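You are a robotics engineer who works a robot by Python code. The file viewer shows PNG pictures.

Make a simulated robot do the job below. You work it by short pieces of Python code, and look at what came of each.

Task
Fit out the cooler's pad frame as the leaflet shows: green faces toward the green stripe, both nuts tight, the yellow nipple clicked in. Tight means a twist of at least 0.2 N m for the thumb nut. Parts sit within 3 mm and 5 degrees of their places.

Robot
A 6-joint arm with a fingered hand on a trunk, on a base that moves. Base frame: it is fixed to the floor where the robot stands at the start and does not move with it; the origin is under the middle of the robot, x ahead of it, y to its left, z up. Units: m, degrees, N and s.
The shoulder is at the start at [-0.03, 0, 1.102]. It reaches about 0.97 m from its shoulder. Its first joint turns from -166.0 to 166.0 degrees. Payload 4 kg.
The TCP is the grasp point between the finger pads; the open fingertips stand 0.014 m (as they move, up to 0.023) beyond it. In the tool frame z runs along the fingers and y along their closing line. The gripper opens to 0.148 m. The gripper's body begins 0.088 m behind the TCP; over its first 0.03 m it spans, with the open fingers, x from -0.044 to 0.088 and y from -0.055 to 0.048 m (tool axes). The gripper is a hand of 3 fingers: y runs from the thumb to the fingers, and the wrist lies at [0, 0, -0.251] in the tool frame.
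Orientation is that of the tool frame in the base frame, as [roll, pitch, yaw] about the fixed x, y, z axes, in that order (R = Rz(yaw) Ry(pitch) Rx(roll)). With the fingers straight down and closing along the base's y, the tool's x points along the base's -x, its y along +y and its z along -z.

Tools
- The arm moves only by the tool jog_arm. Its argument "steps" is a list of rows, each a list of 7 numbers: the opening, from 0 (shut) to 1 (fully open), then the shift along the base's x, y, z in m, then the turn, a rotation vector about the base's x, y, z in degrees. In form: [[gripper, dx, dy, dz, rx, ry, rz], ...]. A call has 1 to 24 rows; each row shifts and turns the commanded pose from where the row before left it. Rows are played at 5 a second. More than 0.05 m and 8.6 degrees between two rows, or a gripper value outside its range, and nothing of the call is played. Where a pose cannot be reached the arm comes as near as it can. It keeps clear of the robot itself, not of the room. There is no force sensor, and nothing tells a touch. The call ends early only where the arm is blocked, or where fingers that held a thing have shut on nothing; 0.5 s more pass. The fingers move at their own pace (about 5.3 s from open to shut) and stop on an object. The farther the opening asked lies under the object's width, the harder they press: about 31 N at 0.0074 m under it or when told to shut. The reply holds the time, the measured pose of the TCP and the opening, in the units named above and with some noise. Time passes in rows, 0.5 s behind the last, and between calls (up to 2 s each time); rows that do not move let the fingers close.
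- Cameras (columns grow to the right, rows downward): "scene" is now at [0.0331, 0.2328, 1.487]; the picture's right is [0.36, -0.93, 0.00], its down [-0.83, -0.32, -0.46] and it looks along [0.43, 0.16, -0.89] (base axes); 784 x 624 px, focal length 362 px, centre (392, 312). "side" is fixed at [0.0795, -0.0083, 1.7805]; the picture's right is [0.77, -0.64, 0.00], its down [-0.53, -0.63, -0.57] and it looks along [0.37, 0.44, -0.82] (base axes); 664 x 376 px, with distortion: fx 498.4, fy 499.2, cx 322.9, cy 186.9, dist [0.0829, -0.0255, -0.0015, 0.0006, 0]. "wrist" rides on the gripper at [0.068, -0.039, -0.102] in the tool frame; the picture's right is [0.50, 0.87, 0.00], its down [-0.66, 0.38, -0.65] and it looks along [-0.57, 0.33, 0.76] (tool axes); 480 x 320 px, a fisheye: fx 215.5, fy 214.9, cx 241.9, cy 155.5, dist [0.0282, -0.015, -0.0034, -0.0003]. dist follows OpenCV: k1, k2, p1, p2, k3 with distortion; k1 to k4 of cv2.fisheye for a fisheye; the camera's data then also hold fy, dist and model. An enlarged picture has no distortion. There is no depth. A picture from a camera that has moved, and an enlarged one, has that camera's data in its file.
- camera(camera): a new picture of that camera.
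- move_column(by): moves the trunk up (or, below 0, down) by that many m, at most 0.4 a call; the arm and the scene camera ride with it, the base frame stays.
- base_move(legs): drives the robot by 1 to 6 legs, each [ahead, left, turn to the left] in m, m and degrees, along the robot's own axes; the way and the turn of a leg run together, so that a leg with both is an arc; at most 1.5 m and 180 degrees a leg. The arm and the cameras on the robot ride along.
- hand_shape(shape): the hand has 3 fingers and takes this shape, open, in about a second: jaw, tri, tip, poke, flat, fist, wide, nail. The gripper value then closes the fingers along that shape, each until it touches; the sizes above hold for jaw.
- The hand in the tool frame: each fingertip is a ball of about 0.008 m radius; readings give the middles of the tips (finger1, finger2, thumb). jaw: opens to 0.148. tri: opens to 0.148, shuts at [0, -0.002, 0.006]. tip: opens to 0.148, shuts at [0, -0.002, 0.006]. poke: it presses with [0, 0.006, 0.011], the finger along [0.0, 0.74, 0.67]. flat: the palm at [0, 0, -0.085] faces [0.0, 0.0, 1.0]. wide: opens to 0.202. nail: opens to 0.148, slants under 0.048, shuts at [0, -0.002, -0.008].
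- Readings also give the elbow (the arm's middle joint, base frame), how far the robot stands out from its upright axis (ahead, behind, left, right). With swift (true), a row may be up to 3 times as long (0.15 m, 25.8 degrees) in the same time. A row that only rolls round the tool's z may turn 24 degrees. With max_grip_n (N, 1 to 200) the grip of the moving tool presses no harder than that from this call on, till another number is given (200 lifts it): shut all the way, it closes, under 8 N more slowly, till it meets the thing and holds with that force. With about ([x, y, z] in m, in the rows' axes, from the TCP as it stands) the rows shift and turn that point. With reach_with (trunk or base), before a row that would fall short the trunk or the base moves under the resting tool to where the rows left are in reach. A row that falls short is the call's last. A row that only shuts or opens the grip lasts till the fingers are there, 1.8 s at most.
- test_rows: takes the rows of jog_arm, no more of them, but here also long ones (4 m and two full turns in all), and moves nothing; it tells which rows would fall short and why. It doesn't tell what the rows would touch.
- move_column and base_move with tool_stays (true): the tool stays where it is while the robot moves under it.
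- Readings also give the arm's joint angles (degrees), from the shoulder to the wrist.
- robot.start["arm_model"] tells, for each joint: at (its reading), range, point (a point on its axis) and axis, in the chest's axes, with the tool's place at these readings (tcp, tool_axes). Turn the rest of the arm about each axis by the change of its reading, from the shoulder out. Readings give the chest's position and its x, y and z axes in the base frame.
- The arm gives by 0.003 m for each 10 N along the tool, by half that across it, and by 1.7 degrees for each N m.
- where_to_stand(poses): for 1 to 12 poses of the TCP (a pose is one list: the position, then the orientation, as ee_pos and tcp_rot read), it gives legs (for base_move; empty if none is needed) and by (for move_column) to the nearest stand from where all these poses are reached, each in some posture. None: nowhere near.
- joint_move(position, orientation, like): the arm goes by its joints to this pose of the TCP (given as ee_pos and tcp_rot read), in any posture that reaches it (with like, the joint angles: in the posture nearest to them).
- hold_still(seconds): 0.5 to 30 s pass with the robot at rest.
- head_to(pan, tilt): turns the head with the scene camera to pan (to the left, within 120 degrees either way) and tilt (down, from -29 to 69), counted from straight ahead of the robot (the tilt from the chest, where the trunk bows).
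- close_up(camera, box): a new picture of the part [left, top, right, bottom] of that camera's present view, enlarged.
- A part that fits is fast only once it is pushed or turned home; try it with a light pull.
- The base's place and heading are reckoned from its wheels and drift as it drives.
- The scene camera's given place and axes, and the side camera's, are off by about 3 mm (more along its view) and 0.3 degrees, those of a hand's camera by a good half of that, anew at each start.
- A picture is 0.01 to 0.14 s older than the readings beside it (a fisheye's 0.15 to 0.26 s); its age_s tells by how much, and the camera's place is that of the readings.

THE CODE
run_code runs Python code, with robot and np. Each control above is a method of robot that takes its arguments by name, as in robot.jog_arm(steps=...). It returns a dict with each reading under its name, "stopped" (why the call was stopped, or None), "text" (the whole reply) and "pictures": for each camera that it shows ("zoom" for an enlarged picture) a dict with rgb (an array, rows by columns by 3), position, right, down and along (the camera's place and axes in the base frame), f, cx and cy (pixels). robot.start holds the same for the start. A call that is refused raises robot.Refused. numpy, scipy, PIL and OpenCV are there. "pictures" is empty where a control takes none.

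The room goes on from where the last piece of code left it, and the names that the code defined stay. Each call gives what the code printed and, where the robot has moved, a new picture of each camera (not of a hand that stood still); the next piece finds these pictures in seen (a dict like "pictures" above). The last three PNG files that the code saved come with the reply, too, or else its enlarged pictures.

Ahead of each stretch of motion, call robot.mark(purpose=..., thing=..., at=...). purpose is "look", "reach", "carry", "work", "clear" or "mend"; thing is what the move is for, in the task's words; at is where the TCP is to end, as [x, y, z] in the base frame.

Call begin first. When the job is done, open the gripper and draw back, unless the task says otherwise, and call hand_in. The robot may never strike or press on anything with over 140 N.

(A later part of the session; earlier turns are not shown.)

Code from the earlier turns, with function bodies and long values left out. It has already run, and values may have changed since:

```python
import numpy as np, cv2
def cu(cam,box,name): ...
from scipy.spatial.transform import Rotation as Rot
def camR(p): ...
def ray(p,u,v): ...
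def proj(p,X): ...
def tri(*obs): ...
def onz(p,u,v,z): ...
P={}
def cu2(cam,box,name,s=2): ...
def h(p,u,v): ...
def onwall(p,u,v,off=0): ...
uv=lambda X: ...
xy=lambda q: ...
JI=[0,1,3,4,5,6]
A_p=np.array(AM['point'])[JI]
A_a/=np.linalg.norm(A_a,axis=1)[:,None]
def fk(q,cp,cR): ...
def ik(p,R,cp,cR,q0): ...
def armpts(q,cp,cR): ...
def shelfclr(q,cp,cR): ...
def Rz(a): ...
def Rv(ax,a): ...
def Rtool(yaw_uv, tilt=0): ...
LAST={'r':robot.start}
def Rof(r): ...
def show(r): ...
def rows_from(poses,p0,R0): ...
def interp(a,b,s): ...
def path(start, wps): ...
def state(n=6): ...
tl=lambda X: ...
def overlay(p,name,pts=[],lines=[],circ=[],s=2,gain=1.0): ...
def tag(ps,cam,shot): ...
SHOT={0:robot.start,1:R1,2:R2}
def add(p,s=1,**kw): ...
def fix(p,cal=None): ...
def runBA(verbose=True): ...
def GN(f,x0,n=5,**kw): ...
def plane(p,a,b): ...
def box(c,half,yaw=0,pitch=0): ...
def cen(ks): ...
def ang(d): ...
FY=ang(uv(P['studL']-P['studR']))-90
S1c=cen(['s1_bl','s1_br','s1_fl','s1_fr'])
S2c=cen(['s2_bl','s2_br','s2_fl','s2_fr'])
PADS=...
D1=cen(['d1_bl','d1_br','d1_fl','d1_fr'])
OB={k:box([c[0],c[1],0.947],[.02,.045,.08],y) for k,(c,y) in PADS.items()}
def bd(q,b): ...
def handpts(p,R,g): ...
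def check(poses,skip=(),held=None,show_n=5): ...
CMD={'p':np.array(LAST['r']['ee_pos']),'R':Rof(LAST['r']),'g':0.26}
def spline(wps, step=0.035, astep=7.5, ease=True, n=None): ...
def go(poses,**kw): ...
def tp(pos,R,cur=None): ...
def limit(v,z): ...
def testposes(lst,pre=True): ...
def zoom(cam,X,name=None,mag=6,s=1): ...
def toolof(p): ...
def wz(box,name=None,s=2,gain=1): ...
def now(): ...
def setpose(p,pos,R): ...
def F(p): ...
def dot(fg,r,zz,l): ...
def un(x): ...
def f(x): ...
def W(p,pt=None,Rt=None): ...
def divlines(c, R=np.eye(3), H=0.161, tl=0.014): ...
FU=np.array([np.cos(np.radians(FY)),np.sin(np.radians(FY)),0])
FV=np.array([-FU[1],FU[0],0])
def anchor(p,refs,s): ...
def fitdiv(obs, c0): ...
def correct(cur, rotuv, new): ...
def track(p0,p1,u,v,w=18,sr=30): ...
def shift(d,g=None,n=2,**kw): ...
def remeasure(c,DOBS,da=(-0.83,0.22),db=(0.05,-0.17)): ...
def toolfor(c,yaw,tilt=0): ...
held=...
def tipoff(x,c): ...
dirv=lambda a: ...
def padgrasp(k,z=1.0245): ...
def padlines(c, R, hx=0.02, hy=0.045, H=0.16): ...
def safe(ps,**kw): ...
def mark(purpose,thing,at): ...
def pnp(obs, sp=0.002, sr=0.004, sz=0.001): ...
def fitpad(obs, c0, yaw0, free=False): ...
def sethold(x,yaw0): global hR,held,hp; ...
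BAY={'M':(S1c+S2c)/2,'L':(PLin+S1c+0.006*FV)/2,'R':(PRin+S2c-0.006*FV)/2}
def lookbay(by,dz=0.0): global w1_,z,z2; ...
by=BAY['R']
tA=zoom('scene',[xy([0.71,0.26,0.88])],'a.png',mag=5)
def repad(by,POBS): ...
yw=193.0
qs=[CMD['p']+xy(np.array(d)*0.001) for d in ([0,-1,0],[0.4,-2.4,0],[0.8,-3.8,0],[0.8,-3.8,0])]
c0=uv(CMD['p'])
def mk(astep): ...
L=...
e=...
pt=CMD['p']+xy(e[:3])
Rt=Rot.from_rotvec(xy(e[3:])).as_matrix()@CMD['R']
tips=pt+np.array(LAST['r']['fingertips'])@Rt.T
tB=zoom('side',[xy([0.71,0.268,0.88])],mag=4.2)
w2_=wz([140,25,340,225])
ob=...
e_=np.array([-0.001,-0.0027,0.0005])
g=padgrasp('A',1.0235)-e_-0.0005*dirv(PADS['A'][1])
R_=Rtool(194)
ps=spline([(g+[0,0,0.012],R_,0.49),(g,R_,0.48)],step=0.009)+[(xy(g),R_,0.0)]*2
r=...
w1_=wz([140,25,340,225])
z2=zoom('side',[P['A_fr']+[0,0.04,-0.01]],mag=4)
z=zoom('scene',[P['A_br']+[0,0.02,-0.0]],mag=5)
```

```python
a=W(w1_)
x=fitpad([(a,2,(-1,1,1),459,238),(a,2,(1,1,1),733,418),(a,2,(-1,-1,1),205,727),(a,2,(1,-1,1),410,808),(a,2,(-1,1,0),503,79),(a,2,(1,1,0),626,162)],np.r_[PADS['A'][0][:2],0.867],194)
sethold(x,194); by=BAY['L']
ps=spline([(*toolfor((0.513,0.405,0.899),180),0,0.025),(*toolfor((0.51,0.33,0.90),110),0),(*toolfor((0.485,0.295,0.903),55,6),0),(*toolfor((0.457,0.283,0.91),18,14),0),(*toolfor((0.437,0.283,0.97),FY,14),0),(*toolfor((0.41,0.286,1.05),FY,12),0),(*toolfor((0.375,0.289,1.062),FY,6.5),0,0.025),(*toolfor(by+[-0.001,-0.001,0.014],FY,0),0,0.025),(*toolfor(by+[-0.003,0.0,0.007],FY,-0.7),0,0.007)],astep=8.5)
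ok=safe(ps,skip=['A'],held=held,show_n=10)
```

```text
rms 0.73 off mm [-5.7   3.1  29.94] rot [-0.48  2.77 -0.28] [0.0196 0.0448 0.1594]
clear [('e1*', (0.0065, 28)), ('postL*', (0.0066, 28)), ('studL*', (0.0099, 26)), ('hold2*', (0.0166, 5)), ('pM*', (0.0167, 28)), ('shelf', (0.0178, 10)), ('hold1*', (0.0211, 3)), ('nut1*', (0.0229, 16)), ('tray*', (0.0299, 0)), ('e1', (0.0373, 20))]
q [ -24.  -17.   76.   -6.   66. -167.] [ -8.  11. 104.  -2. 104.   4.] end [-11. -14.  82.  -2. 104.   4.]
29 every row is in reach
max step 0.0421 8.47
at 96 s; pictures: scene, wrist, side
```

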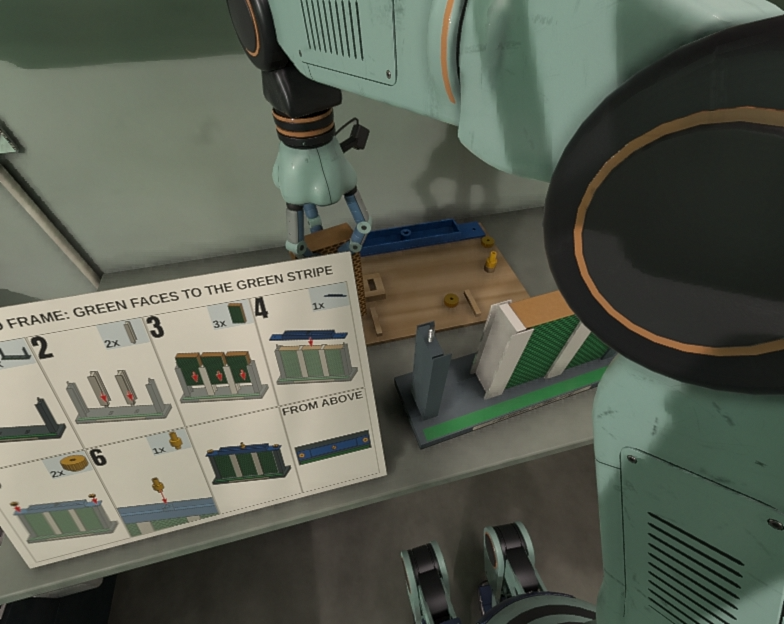

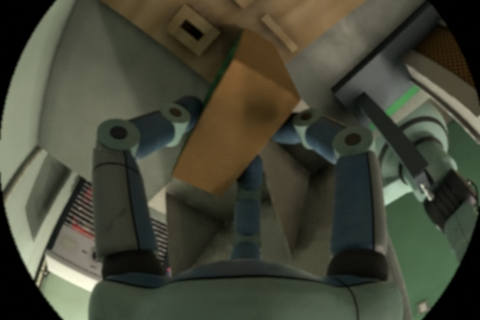

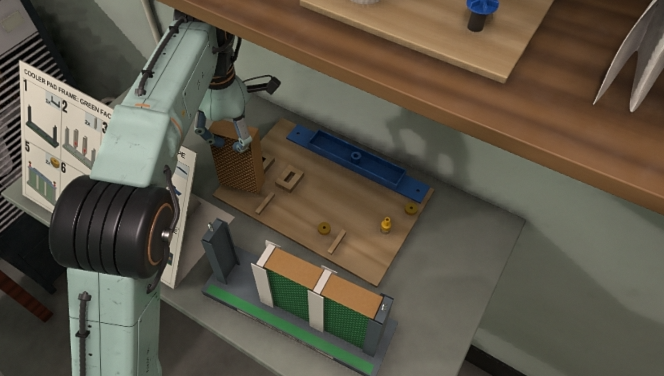

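```python
k=max(i for i,p_ in enumerate(ps) if p_[0][2]<1.064)+1
r=go(ps[:k])
if not r['stopped']: r=go(ps[k:])
del OB['A']; lookbay(by,0.012)
```

```text
t 100.2 stopped None uvz [0.4311 0.2909 1.0594] rot [170.4, 4.4, 129.5] w 0.0464 q [-8.8, -12.9, 0.0, 104.4, -3.9, 66.4, -13.8] 
 tips [[0.0176, 0.0155, 0.0025], [-0.0173, 0.0142, 0.0044], [0.0009, -0.0357, 0.0059]]
 err mm [-2.2  1.8 -1.1] deg [0.04 0.06 0.03] chest [-0.0988, 0.2413, 0.9796]
t 102.2 stopped None uvz [0.3481 0.2985 1.1989] rot [-176.4, -0.4, 113.5] w 0.0464 q [-11.3, -14.2, 0.0, 82.2, -1.7, 103.9, 3.7] 
 tips [[0.0176, 0.0155, 0.0025], [-0.0173, 0.0142, 0.0044], [0.0009, -0.0357, 0.0059]]
 err mm [-0.8  0.8 -1. ] deg [ 0.11  0.11 -0.13] chest [-0.0989, 0.2413, 0.9796]
at 102 s; pictures: scene, wrist, side, a.png, b.png, c.png
```

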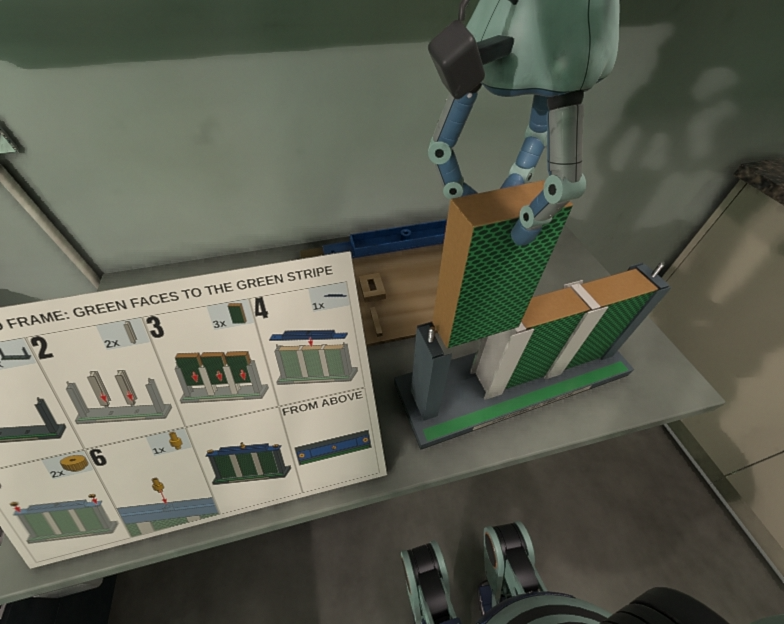

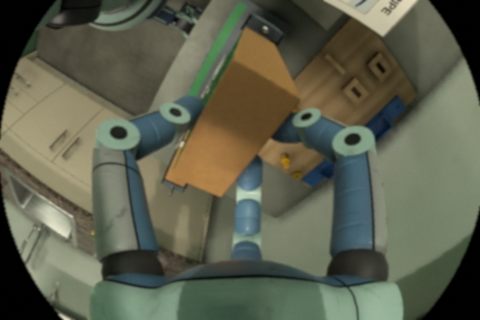

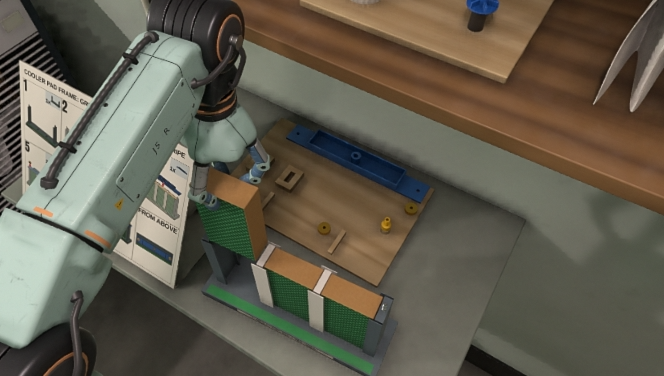

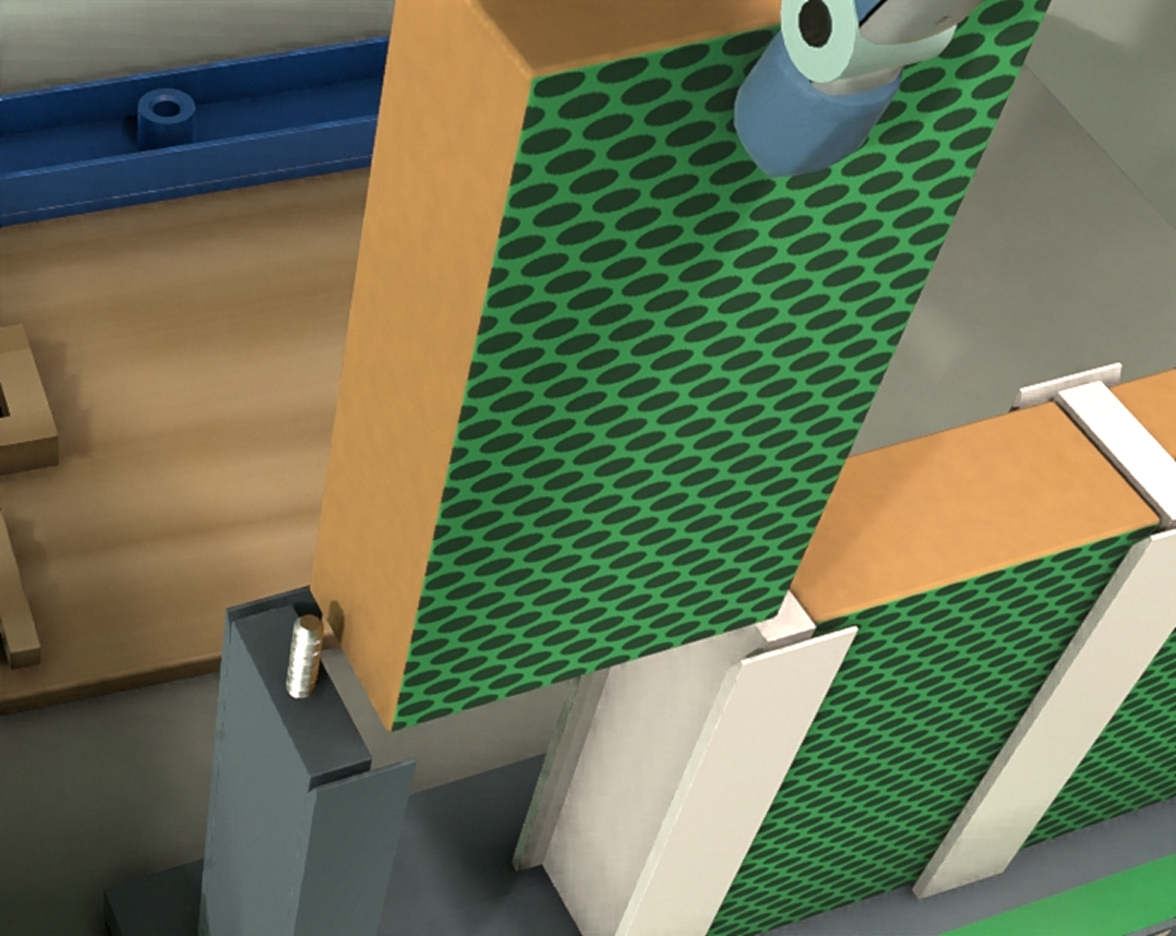

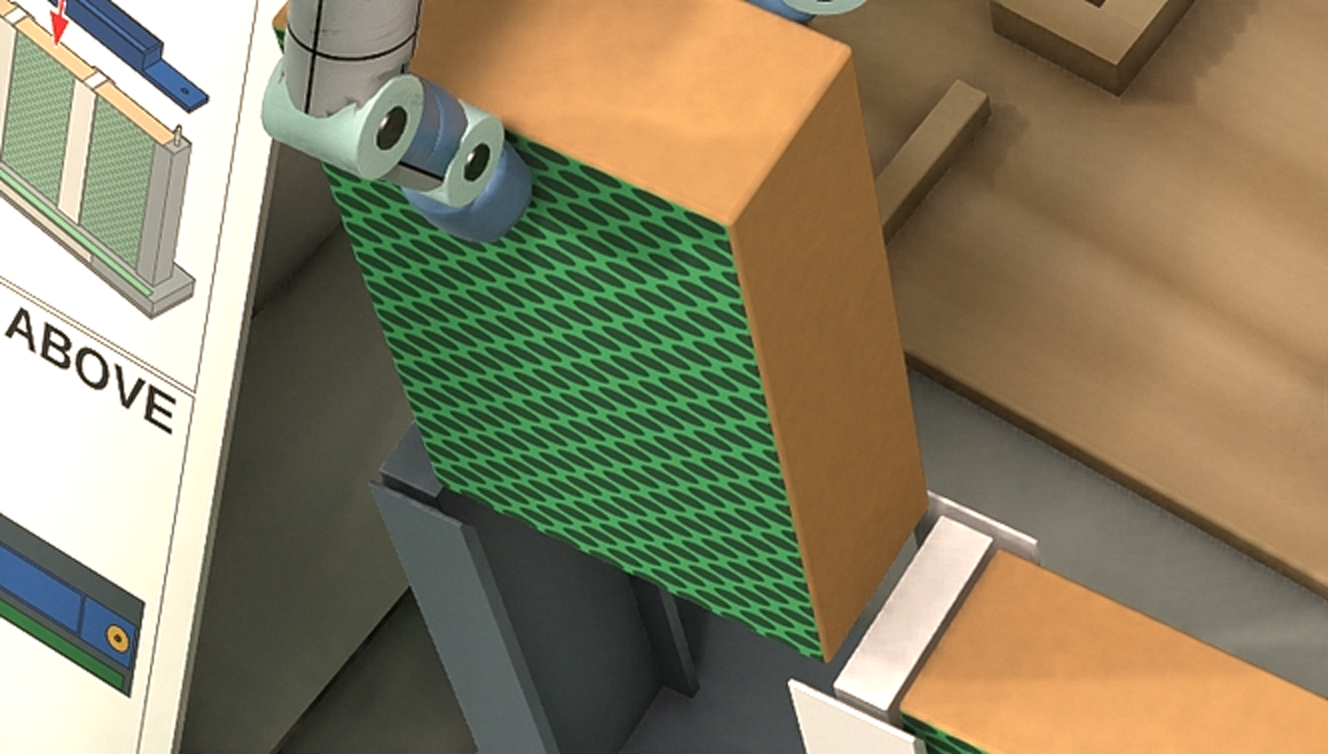

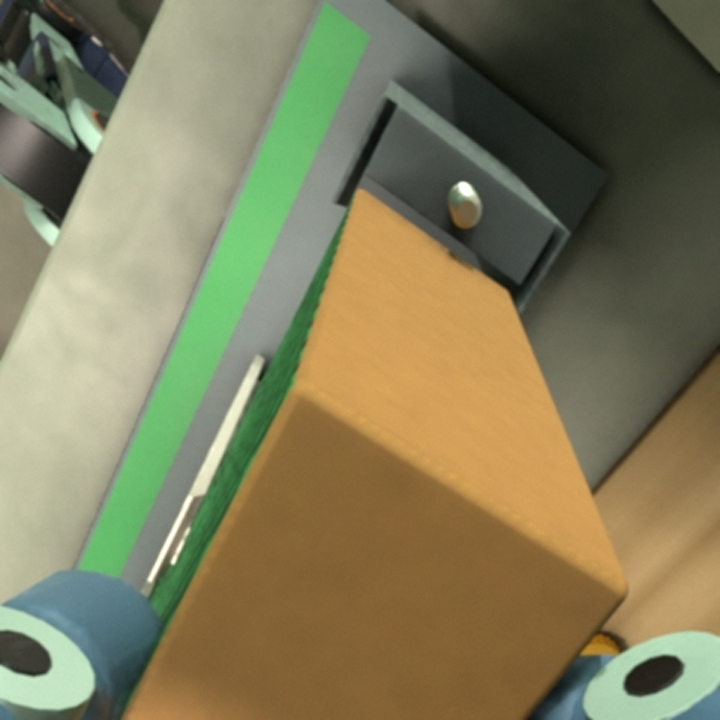

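```python
a=F(z); b=F(z2)
x=fitpad([(a,1.5,(-1,1,0),390,733),(a,1.5,(1,1,0),309,585),(a,1.5,(-1,-1,0),777,617),(a,1.5,(-1,1,1),530,74),(b,2,(-1,1,0),435,482),(b,2,(-1,-1,0),827,664),(b,2,(1,-1,0),930,504),(b,2,(-1,1,1),270,22),(b,2,(-1,-1,1),730,226),(b,2,(1,-1,1),850,45)],by,FY)
mid=[]
for o in [((371,760),(441,494)),((770,644),(835,686))]:
    X,e_=tri((a,o[0][0]/1.5,o[0][1]/1.5),(b,o[1][0]/2,o[1][1]/2)); d=uv(X)-by; print((np.array([d@FU,d@FV,d[2]])*1000).round(2),round(e_*1000,2)); mid.append(d@FV)
d=x[:3]-by-FV*np.clip(np.mean(mid),-.0005,.0005); print(d)
if np.abs(d[:2]).max()<0.0018:
    c0=uv(CMD['p'])-[d[0],d[1],0]; zend=c0[2]-(x[2]-0.8781); R_=Rz(-np.degrees(x[5]))@CMD['R']
    r=go(spline([(c0+[0,0,-0.003],R_,0),(c0+[0.0,0,-0.018],R_,0)],step=0.004)); lookbay(by,0.012)
```

```text
rms 0.75 off mm [-1.15 -1.    7.66] rot [0.5  0.16 0.24] [0.0196 0.0448 0.1594]
[-19.94  46.17  -1.42] 0.5
[-21.13 -46.33  -1.33] 0.35
[-0.0012 -0.0009  0.0077]
t 103.6 stopped None uvz [0.3493 0.2974 1.1813] rot [-176.5, -0.4, 113.6] w 0.0464 q [-11.3, -14.8, 0.0, 85.8, -1.7, 100.8, 3.8] 
 tips [[0.0176, 0.0155, 0.0025], [-0.0173, 0.0142, 0.0044], [0.0009, -0.0357, 0.0059]]
 err mm [-0.8 -1.3 -0.6] deg [0.12 0.01 0.21] chest [-0.0991, 0.2412, 0.9795]
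at 104 s; pictures: scene, wrist, side, a.png, b.png, c.png
```

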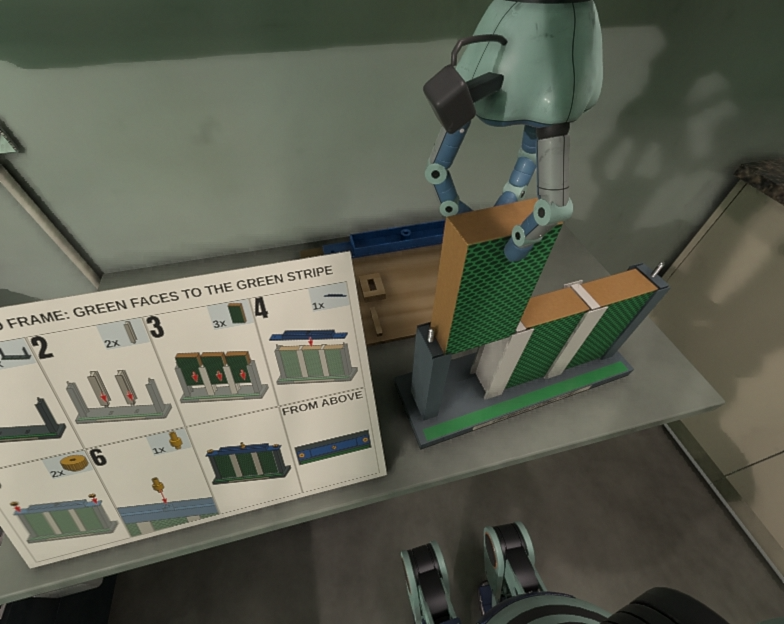

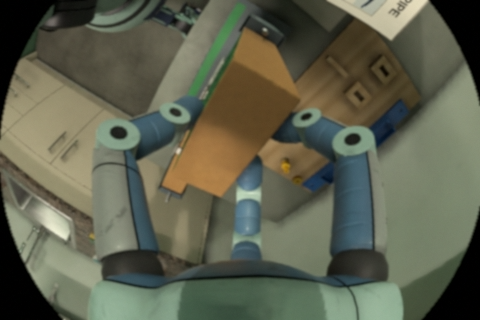

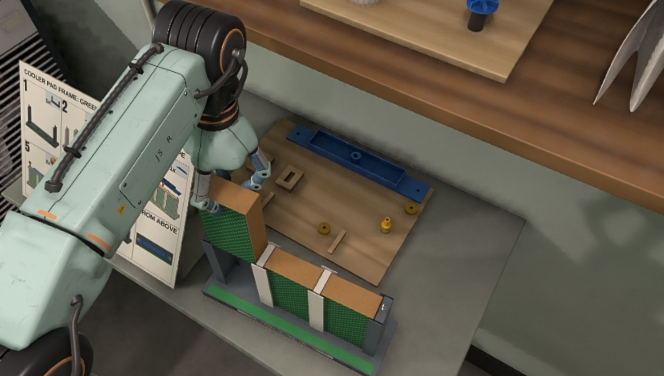

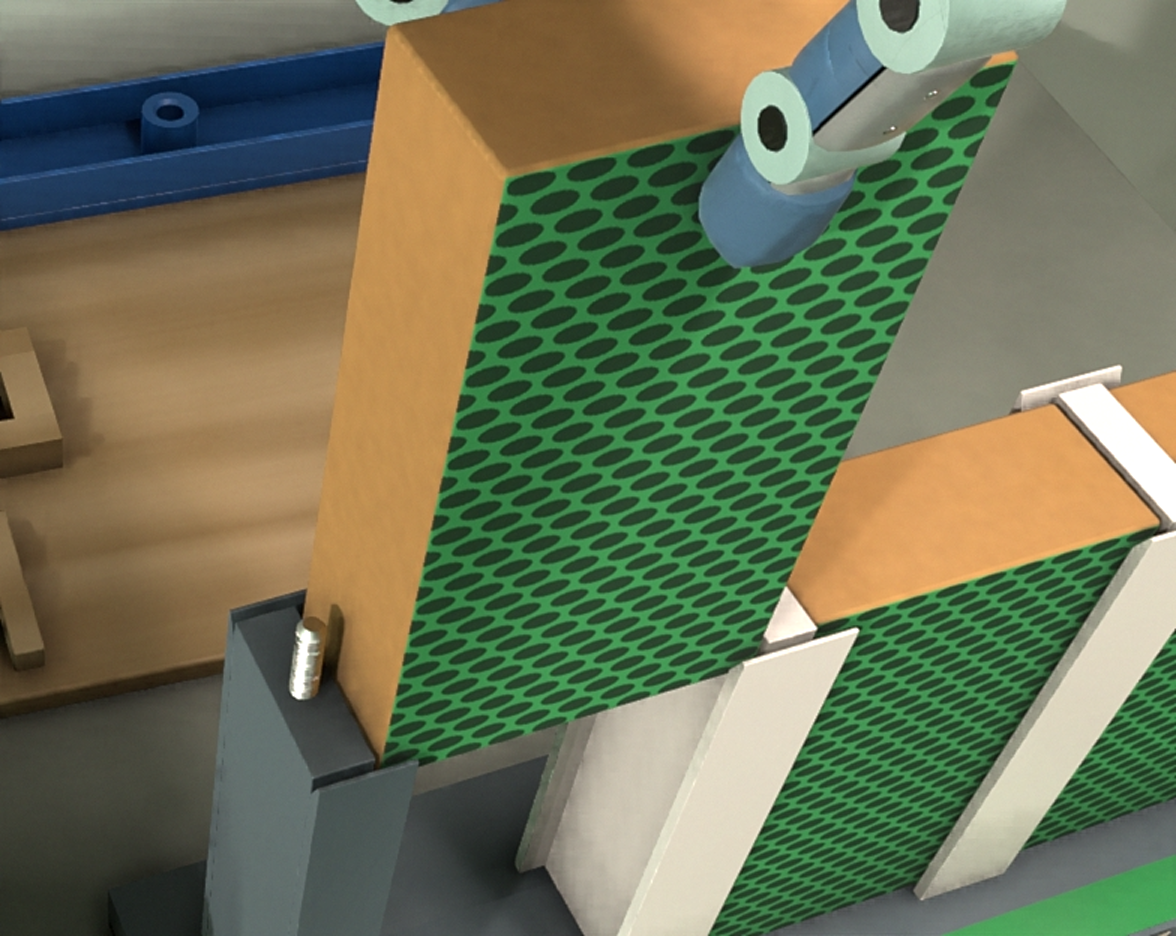

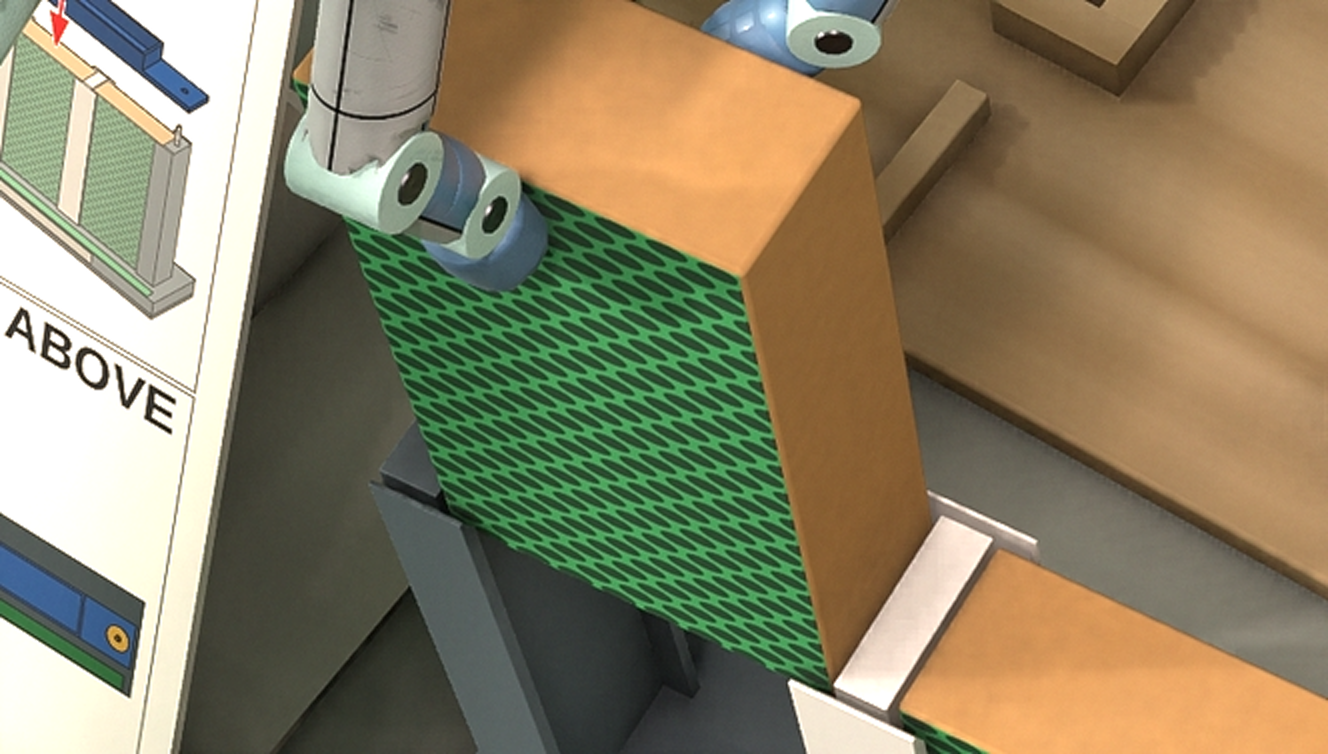

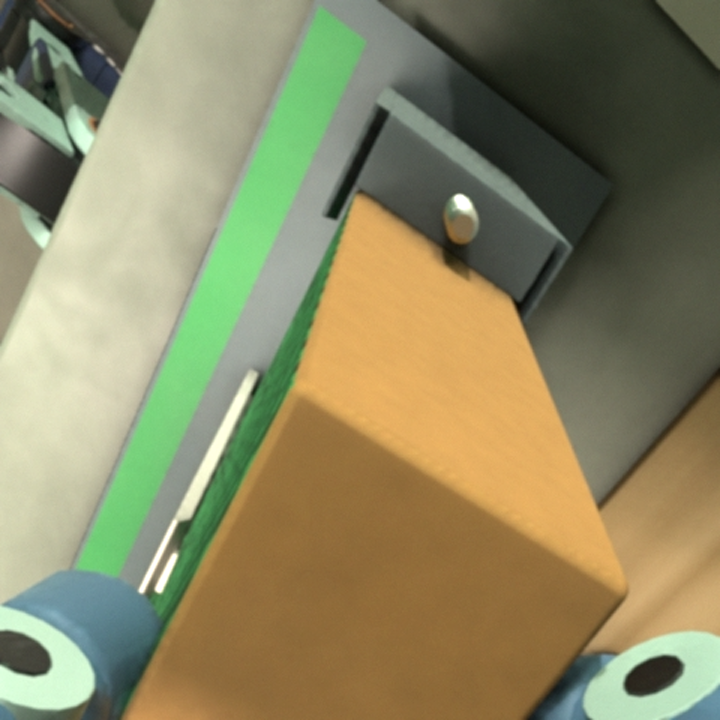

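```python
c0=uv(CMD['p']); R_=Rot.from_rotvec(xy(np.radians([-0.3,0,0]))).as_matrix()@CMD['R']; c1=c0+[-0.0002,0.0008,0]
ps=spline([(c1+[0,0,-0.04],R_,0,0.014),((c1[0],c1[1],zend+0.011),R_,0,0.016),((c1[0],c1[1],zend-0.0003),R_,0,0.006)])
if safe(ps): r=go(ps)
z=zoom('scene',[xy(by+[0,0,-0.05])],mag=4.5); z2=zoom('side',[xy(by+[0,0,-0.06])],mag=4.2)
L=padlines([by[0],by[1],0.8781],Rz(FY))
overlay(F(z),'a.png',s=1.5,gain=1.5,lines=L[:2]); overlay(F(z2),'b.png',gain=1.5,lines=L[:2]); w1_=wz([140,20,340,220],'c.png',gain=1.4,s=1.5)
# trough
a=F(tA); b=F(tB)
for k,o in dict(t_bl=((85,298),(334,110)),t_br=((600,217),(1076,458)),t_fr=((640,283),(992,587)),t_boss=((363.5,287),(649,333)),t_hR=((704,269.5),(1169,630)),t_ebr=((721,233),(1274,594)),t_efr=((763,299),(1192,728))).items():
    X,e_=tri((a,*o[0]),(b,o[1][0]/2,o[1][1]/2)); print(k,uv(X),round(e_*1000,2))
for o,zz in (((161,149),0.8731),((1169,630),0.8731),((239,224),0.8915),((60,184),0.8731),((158,68),0.8731),((1154,630),.8731),((1185,630),.8731)): print(uv(onz(b,o[0]/2,o[1]/2,zz)))
```

```text
clear [('postL', (-0.0016, 11)), ('e1', (0.0051, 11)), ('studL', (0.0201, 11)), ('pM', (0.0241, 11)), ('shelf', (0.0355, 0))]
q [-12. -16.  87.  -2.  76.   4.] [-11. -15. 111.  -2. 100.   4.] end [-11. -15. 111.  -2.  76.   4.]
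12 every row is in reach
max step 0.0186 0.1
t 106.3 stopped None uvz [0.3497 0.3    1.0302] rot [-176.2, 0.1, 113.5] w 0.0462 q [-11.0, -15.0, 0.0, 111.0, -2.2, 76.1, 4.3] 
 tips [[0.0176, 0.0155, 0.0025], [-0.0173, 0.0142, 0.0044], [-0.0001, -0.0358, 0.0067]]
 err mm [-0.2  0.5 -0.5] deg [-0.11  0.27  0.11] chest [-0.0991, 0.2412, 0.9796]
t_bl [0.7349 0.3844 0.8902] 0.06
t_br [0.7341 0.1535 0.8911] 0.63
t_fr [0.685  0.1535 0.8916] 0.72
t_boss [0.7097 0.2691 0.8931] 0.18
t_hR [0.7089 0.1116 0.8737] 0.36
t_ebr [0.7341 0.093  0.8725] 0.07
t_efr [0.685  0.0935 0.8723] 0.19
[0.7094 0.4266 0.8731]
[0.7089 0.1115 0.8731]
[0.685  0.3841 0.8915]
[0.6836 0.4437 0.8731]
[0.7347 0.4441 0.8731]
[0.7069 0.1148 0.8731]
[0.7111 0.1079 0.8731]
at 106 s; pictures: scene, wrist, side, a.png, b.png, c.png
```

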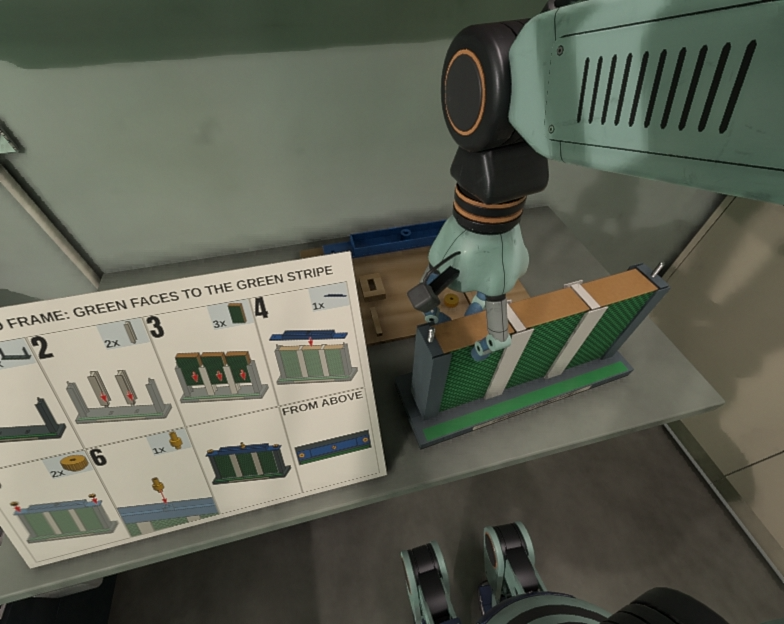

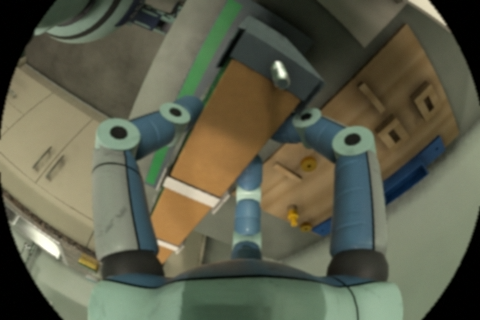

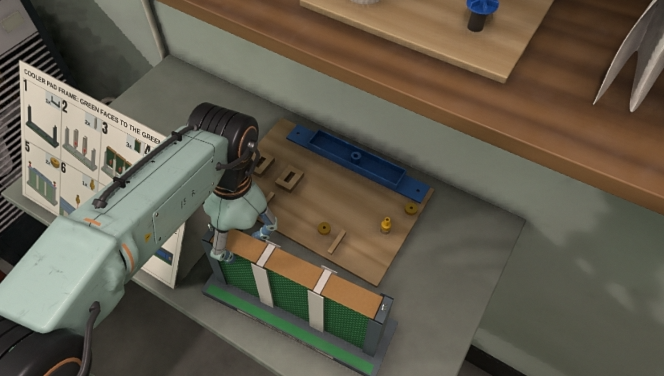

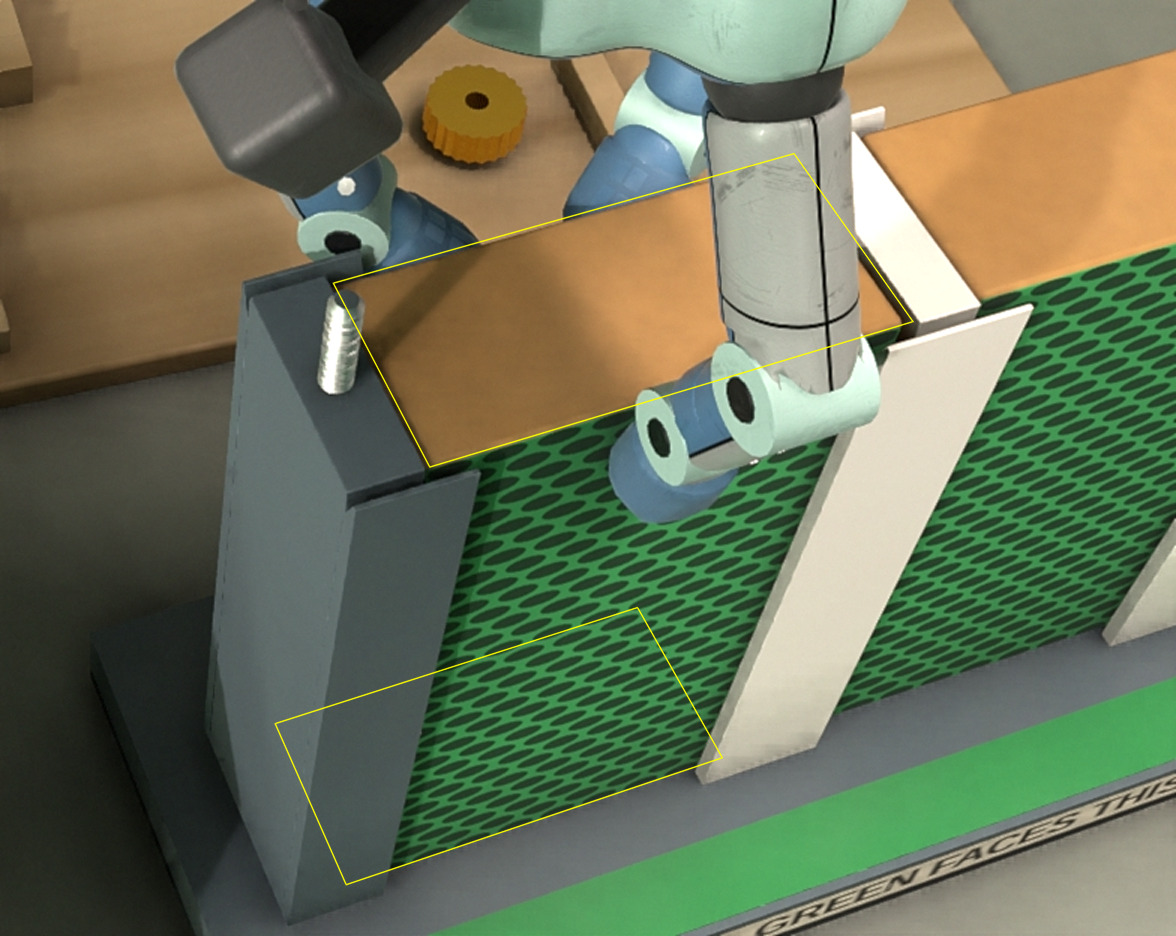

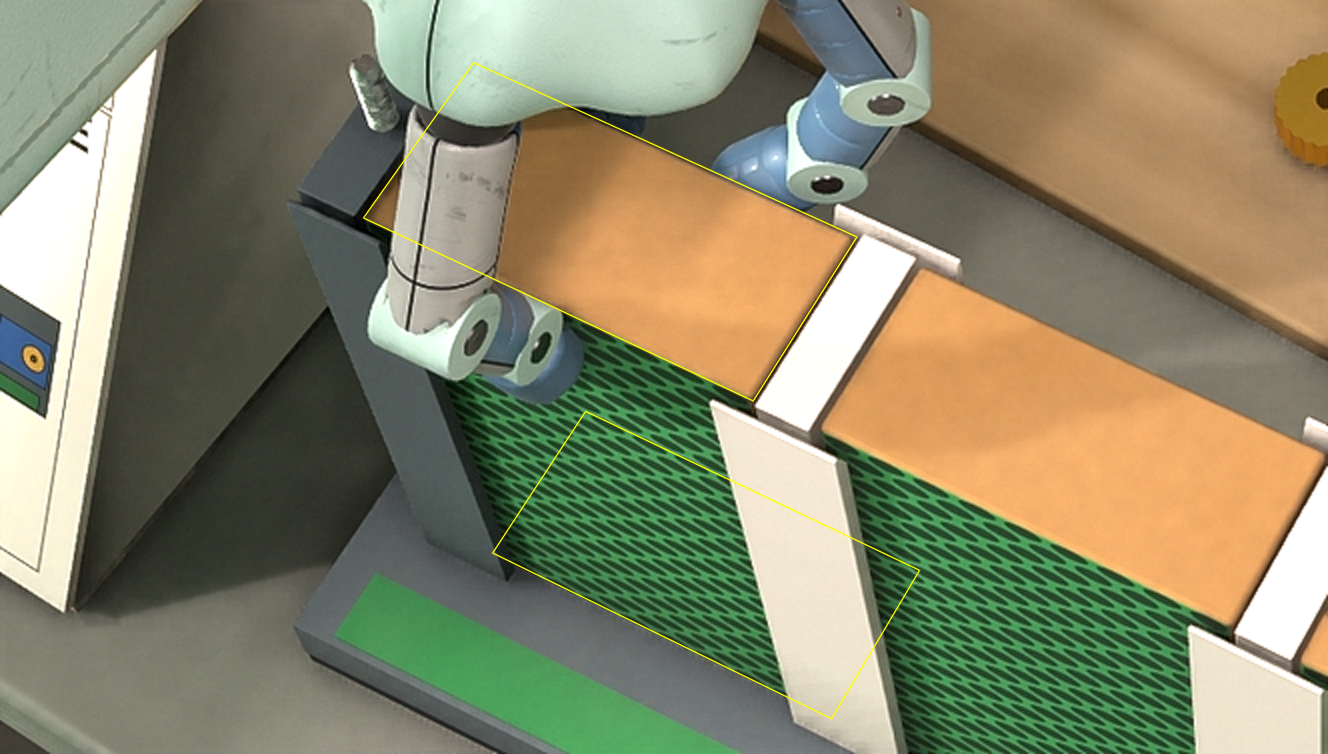

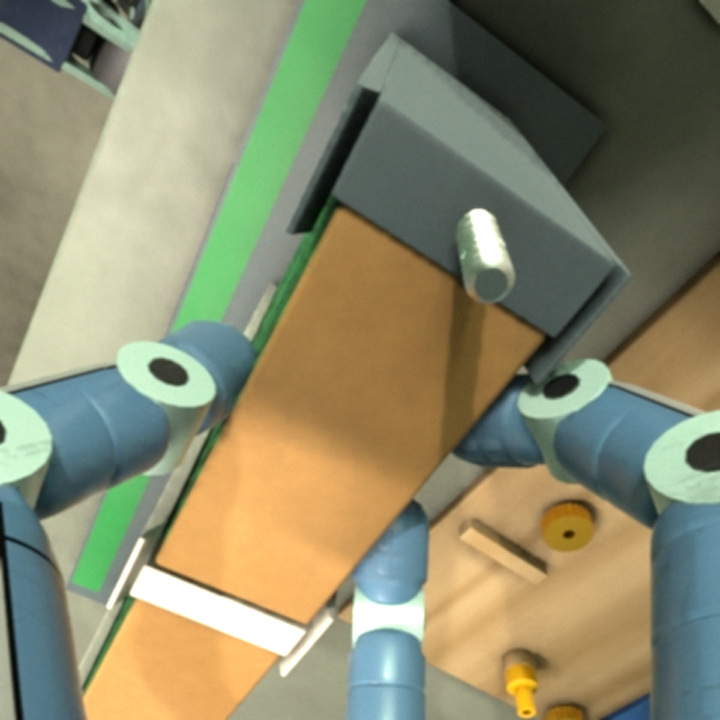

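```python
OB['pL']=box([by[0],by[1],0.958],[.02,.045,.08],FY)
r=LAST['r']; cp=np.array(r['chest position']); cR=np.array(r['chest axes']).T
def elbow(q,cp,cR):
    p,R,fr=fk(q,cp,cR); return fr[1][0]@A_p[2]+fr[1][1], cp+cR@A_p[1]
for n,s in SHOT.items():
    if abs(s['time']-69.1)<0.2 or abs(s['time']-36.0)<0.2:
        q=np.array(s['joint angles'])[JI]; el,sh=elbow(q,cp,cR); print(uv(el),uv(s['elbow']),uv(sh))
        pc=F(dict(seen['scene'],cam='scene'))
        for px in ([(567,200),(620,281),(630,92)] if s['time']>60 else [(431,230),(540,338),(560,101)]):
            o,d=ray(pc,*px); ax=fk(q,cp,cR)[2][1][0]@A_a[2]; n_=np.cross(d,ax); print('  dist to elbow axis',abs((el-o)@n_)/np.linalg.norm(n_))
for dz in (0,0.05,0.08):
  for nm,pos,R in [('trough',(0.719,0.269,0.8867),Rtool(0,5)),('trough',(0.719,0.269,0.92),Rtool(0,5)),('nut2',(0.655,0.103,0.882),Rtool(0)),('nip',(0.586,0.128,0.895),Rtool(0)),('nut1',(0.517,0.235,0.882),Rtool(0))]:
    q,e_=ik(xy(pos),R,cp+[0,0,dz],cR,np.array([0,40,50,0,80,0.])); el,sh=elbow(q,cp+[0,0,dz],cR); el=uv(el); sh=uv(sh)
    print(dz,nm,q.round(),round(e_,4),el,'axis z at u=.32',(sh[2]+(el[2]-sh[2])*(0.32-sh[0])/(el[0]-sh[0])).round(3))
```

```text
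[0.2479 0.3278 1.2574] [0.2468 0.3287 1.2594] [0.0106 0.2592 0.9734]
  dist to elbow axis 0.018218179125342474
  dist to elbow axis 0.044981167591591945
  dist to elbow axis 0.05461653853963239
[0.257  0.2387 1.2572] [0.2612 0.2376 1.2552] [0.0106 0.2592 0.9734]
  dist to elbow axis 0.0006725391575354218
  dist to elbow axis 0.047810997970774094
  dist to elbow axis 0.05089458318693094
0 trough [-3. 47. 38. -1. 79.  1.] 0.0 [0.3494 0.2632 1.1372] axis z at u=.32 1.123
0 trough [-3. 47. 31. -1. 85.  1.] 0.0 [0.3514 0.2634 1.1331] axis z at u=.32 1.118
0 nut2 [ 13.  40.  51.   3.  77. -15.] 0.0 [0.3209 0.1898 1.1748] axis z at u=.32 1.174
0 nip [ 12.  26.  76.   3.  67. -15.] 0.0 [0.2638 0.2102 1.2475] axis z at u=.32 1.308
0 nut1 [ 1. 14. 98.  0. 56. -3.] 0.0 [0.2089 0.2507 1.2932] axis z at u=.32 1.472
0.05 trough [-3. 48. 44. -1. 71.  1.] 0.0 [0.3523 0.263  1.1811] axis z at u=.32 1.166
0.05 trough [-3. 47. 40. -1. 76.  1.] 0.0 [0.3498 0.2631 1.1864] axis z at u=.32 1.172
0.05 nut2 [ 13.  42.  56.   3.  70. -15.] 0.0 [0.3277 0.1886 1.2134] axis z at u=.32 1.209
0.05 nip [ 12.  29.  79.   3.  60. -15.] 0.0 [0.277  0.2073 1.2842] axis z at u=.32 1.326
0.05 nut1 [  1.  18. 101.   0.  49.  -3.] 0.0 [0.2302 0.2496 1.3289] axis z at u=.32 1.454
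0.08 trough [-3. 49. 47. -1. 68.  1.] 0.0 [0.3559 0.263  1.2031] axis z at u=.32 1.188
0.08 trough [-3. 47. 44. -1. 72.  1.] 0.0 [0.352  0.263  1.2118] axis z at u=.32 1.197
0.08 nut2 [ 12.  44.  58.   3.  67. -15.] 0.0 [0.3331 0.1874 1.2337] axis z at u=.32 1.226
0.08 nip [ 12.  31.  81.   3.  57. -15.] 0.0 [0.2862 0.2052 1.304 ] axis z at u=.32 1.335
0.08 nut1 [  1.  21. 102.   0.  45.  -3.] 0.0 [0.2444 0.2489 1.3482] axis z at u=.32 1.444
at 106 s; pictures: none, as the robot has not moved
```

```python
def check(poses,skip=(),held=None,show_n=5):
    r=LAST['r']; cp=np.array(r['chest position']); cR=np.array(r['chest axes']).T; q=np.array(r['joint angles'])[JI]; m={}; qs=[]
    for i,(p,R,g) in enumerate(poses):
        q,e=ik(p,R,cp,cR,q); qs.append(q); el,sh=elbow(q,cp,cR)
        pts=[(X,0.044) for X,_ in armpts(q,cp,cR)[:12]]+handpts(p,R,g)+[(sh+(el-sh)*s,0.062) for s in np.linspace(0.4,1,6)]
        hp_=[(p+R@x,0) for x in held] if held is not None else []
        for k,b in OB.items():
            if k in skip: continue
            for nm,pp in ((k,pts),(k+'*',hp_)):
                if not len(pp): continue
                d=min(bd(uv(X),b)-rr for X,rr in pp)
                if d<m.get(nm,(9,))[0]: m[nm]=(round(float(d),4),i)
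    print('clear',sorted(m.items(),key=lambda t:t[1])[:show_n]); qs=np.array(qs); print('q',qs.min(0).round(),qs.max(0).round(),'end',qs[-1].round())
TC=np.array([0.7095,0.269,0.867]); OB['trough']=box([0.7095,0.269,0.879],[.025,.115,.012])
c0=uv(CMD['p'])
mark('clear','third pad',[c0[0],c0[1],1.06])
qs=[CMD['p']+xy(np.array(d)*0.001) for d in ([0,-1,0],[0.5,-2.4,0],[1.0,-3.8,0],[1.0,-3.8,0])]
r=go([(q_,CMD['R'],0.41) for q_ in qs]); c0=uv(CMD['p'])
ps=spline([((c0[0],c0[1],1.058),Rtool(FY),0.43,0.012),((0.375,0.29,1.068),Rtool(4,2),0.55,0.03),((0.47,0.28,1.056),Rtool(2,5),0.55),((0.68,0.269,0.945),Rtool(0,5),0.55),((0.717,0.269,0.914),Rtool(0,5),0.55,0.02)],step=0.04)
if safe(ps,show_n=9):
    mark('reach','blue trough',(0.719,0.269,0.887))
    r=go(ps); now()
def trlines(c,R):
    L=[[(-.025,-.1753,.006),(-.025,.1753,.006),(.025,.1753,.006),(.025,-.1753,.006),(-.025,-.1753,.006)],[(-.025,-.1153,.024),(-.025,.1153,.024),(.025,.1153,.024),(.025,-.1153,.024),(-.025,-.1153,.024)]]
    t=np.linspace(0,2*np.pi,25)
    for y_,r_,z_ in ((-.1574,.004,.006),(.1574,.004,.006),(0,.011,.026)): L.append(np.c_[r_*np.cos(t),y_+r_*np.sin(t),z_+0*t])
    return [xy(np.array(c)+np.array(l)@R.T) for l in L]
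L=trlines(TC,np.eye(3)); w1_=wz([140,25,340,225]); overlay(W(w1_),'a.png',lines=L,gain=1.5)
z=zoom('scene',[CMD['p']+[0,0,0.02]]); z2=zoom('side',[CMD['p']+[0,0,0.0]],mag=5)
tips=CMD['p']+np.array(LAST['r']['fingertips'])@CMD['R'].T
overlay(F(z),'b.png',circ=[(t,.0085) for t in tips],s=1,gain=1.5); overlay(F(z2),'c.png',circ=[(t,.0085) for t in tips],gain=1.5)
```

```text
t 107.9 stopped None uvz [0.3492 0.2971 1.0291] rot [-176.3, 0.1, 113.5] w 0.0611 q [-10.3, -14.9, 0.0, 111.2, -2.1, 75.8, 3.6] 
 tips [[0.0341, 0.0191, 0.0046], [-0.0327, 0.0191, 0.0057], [-0.0002, -0.0377, 0.0063]]
 err mm [-1.7  1.4 -1.6] deg [-0.1   0.17  0.11] chest [-0.099, 0.2412, 0.9795]
clear [('postL', (-0.0011, 0)), ('e1', (-0.0009, 0)), ('pL', (0.0001, 0)), ('trough', (0.0114, 14)), ('wall', (0.0128, 14)), ('pM', (0.0141, 0)), ('studL', (0.0233, 1)), ('shelf', (0.0245, 5)), ('tray', (0.0281, 14))]
q [-10. -18.  34.  -2.  73.   1.] [ -3.  46. 111.  -1.  83.   4.] end [-3. 46. 34. -1. 83.  1.]
15 every row is in reach
max step 0.0449 2.22
t 111.3 stopped None uvz [0.7154 0.2682 0.9127] rot [175.2, -0.1, 108.2] w 0.0806 q [-2.8, 45.2, 0.0, 36.3, -0.5, 81.8, 0.9] 
 tips [[0.0429, 0.0234, 0.0049], [-0.0422, 0.0247, 0.0054], [-0.0002, -0.0492, 0.0067]]
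 err mm [-1.6 -0.8 -1.3] deg [ 0.1   0.2  -0.03] chest [-0.099, 0.2412, 0.9796]
cam-tool [0.7136 0.2666 0.9136] [0.15 0.25 0.03] cmd [0.717 0.269 0.914]
at 111 s; pictures: scene, wrist, side, a.png, b.png, c.png
```

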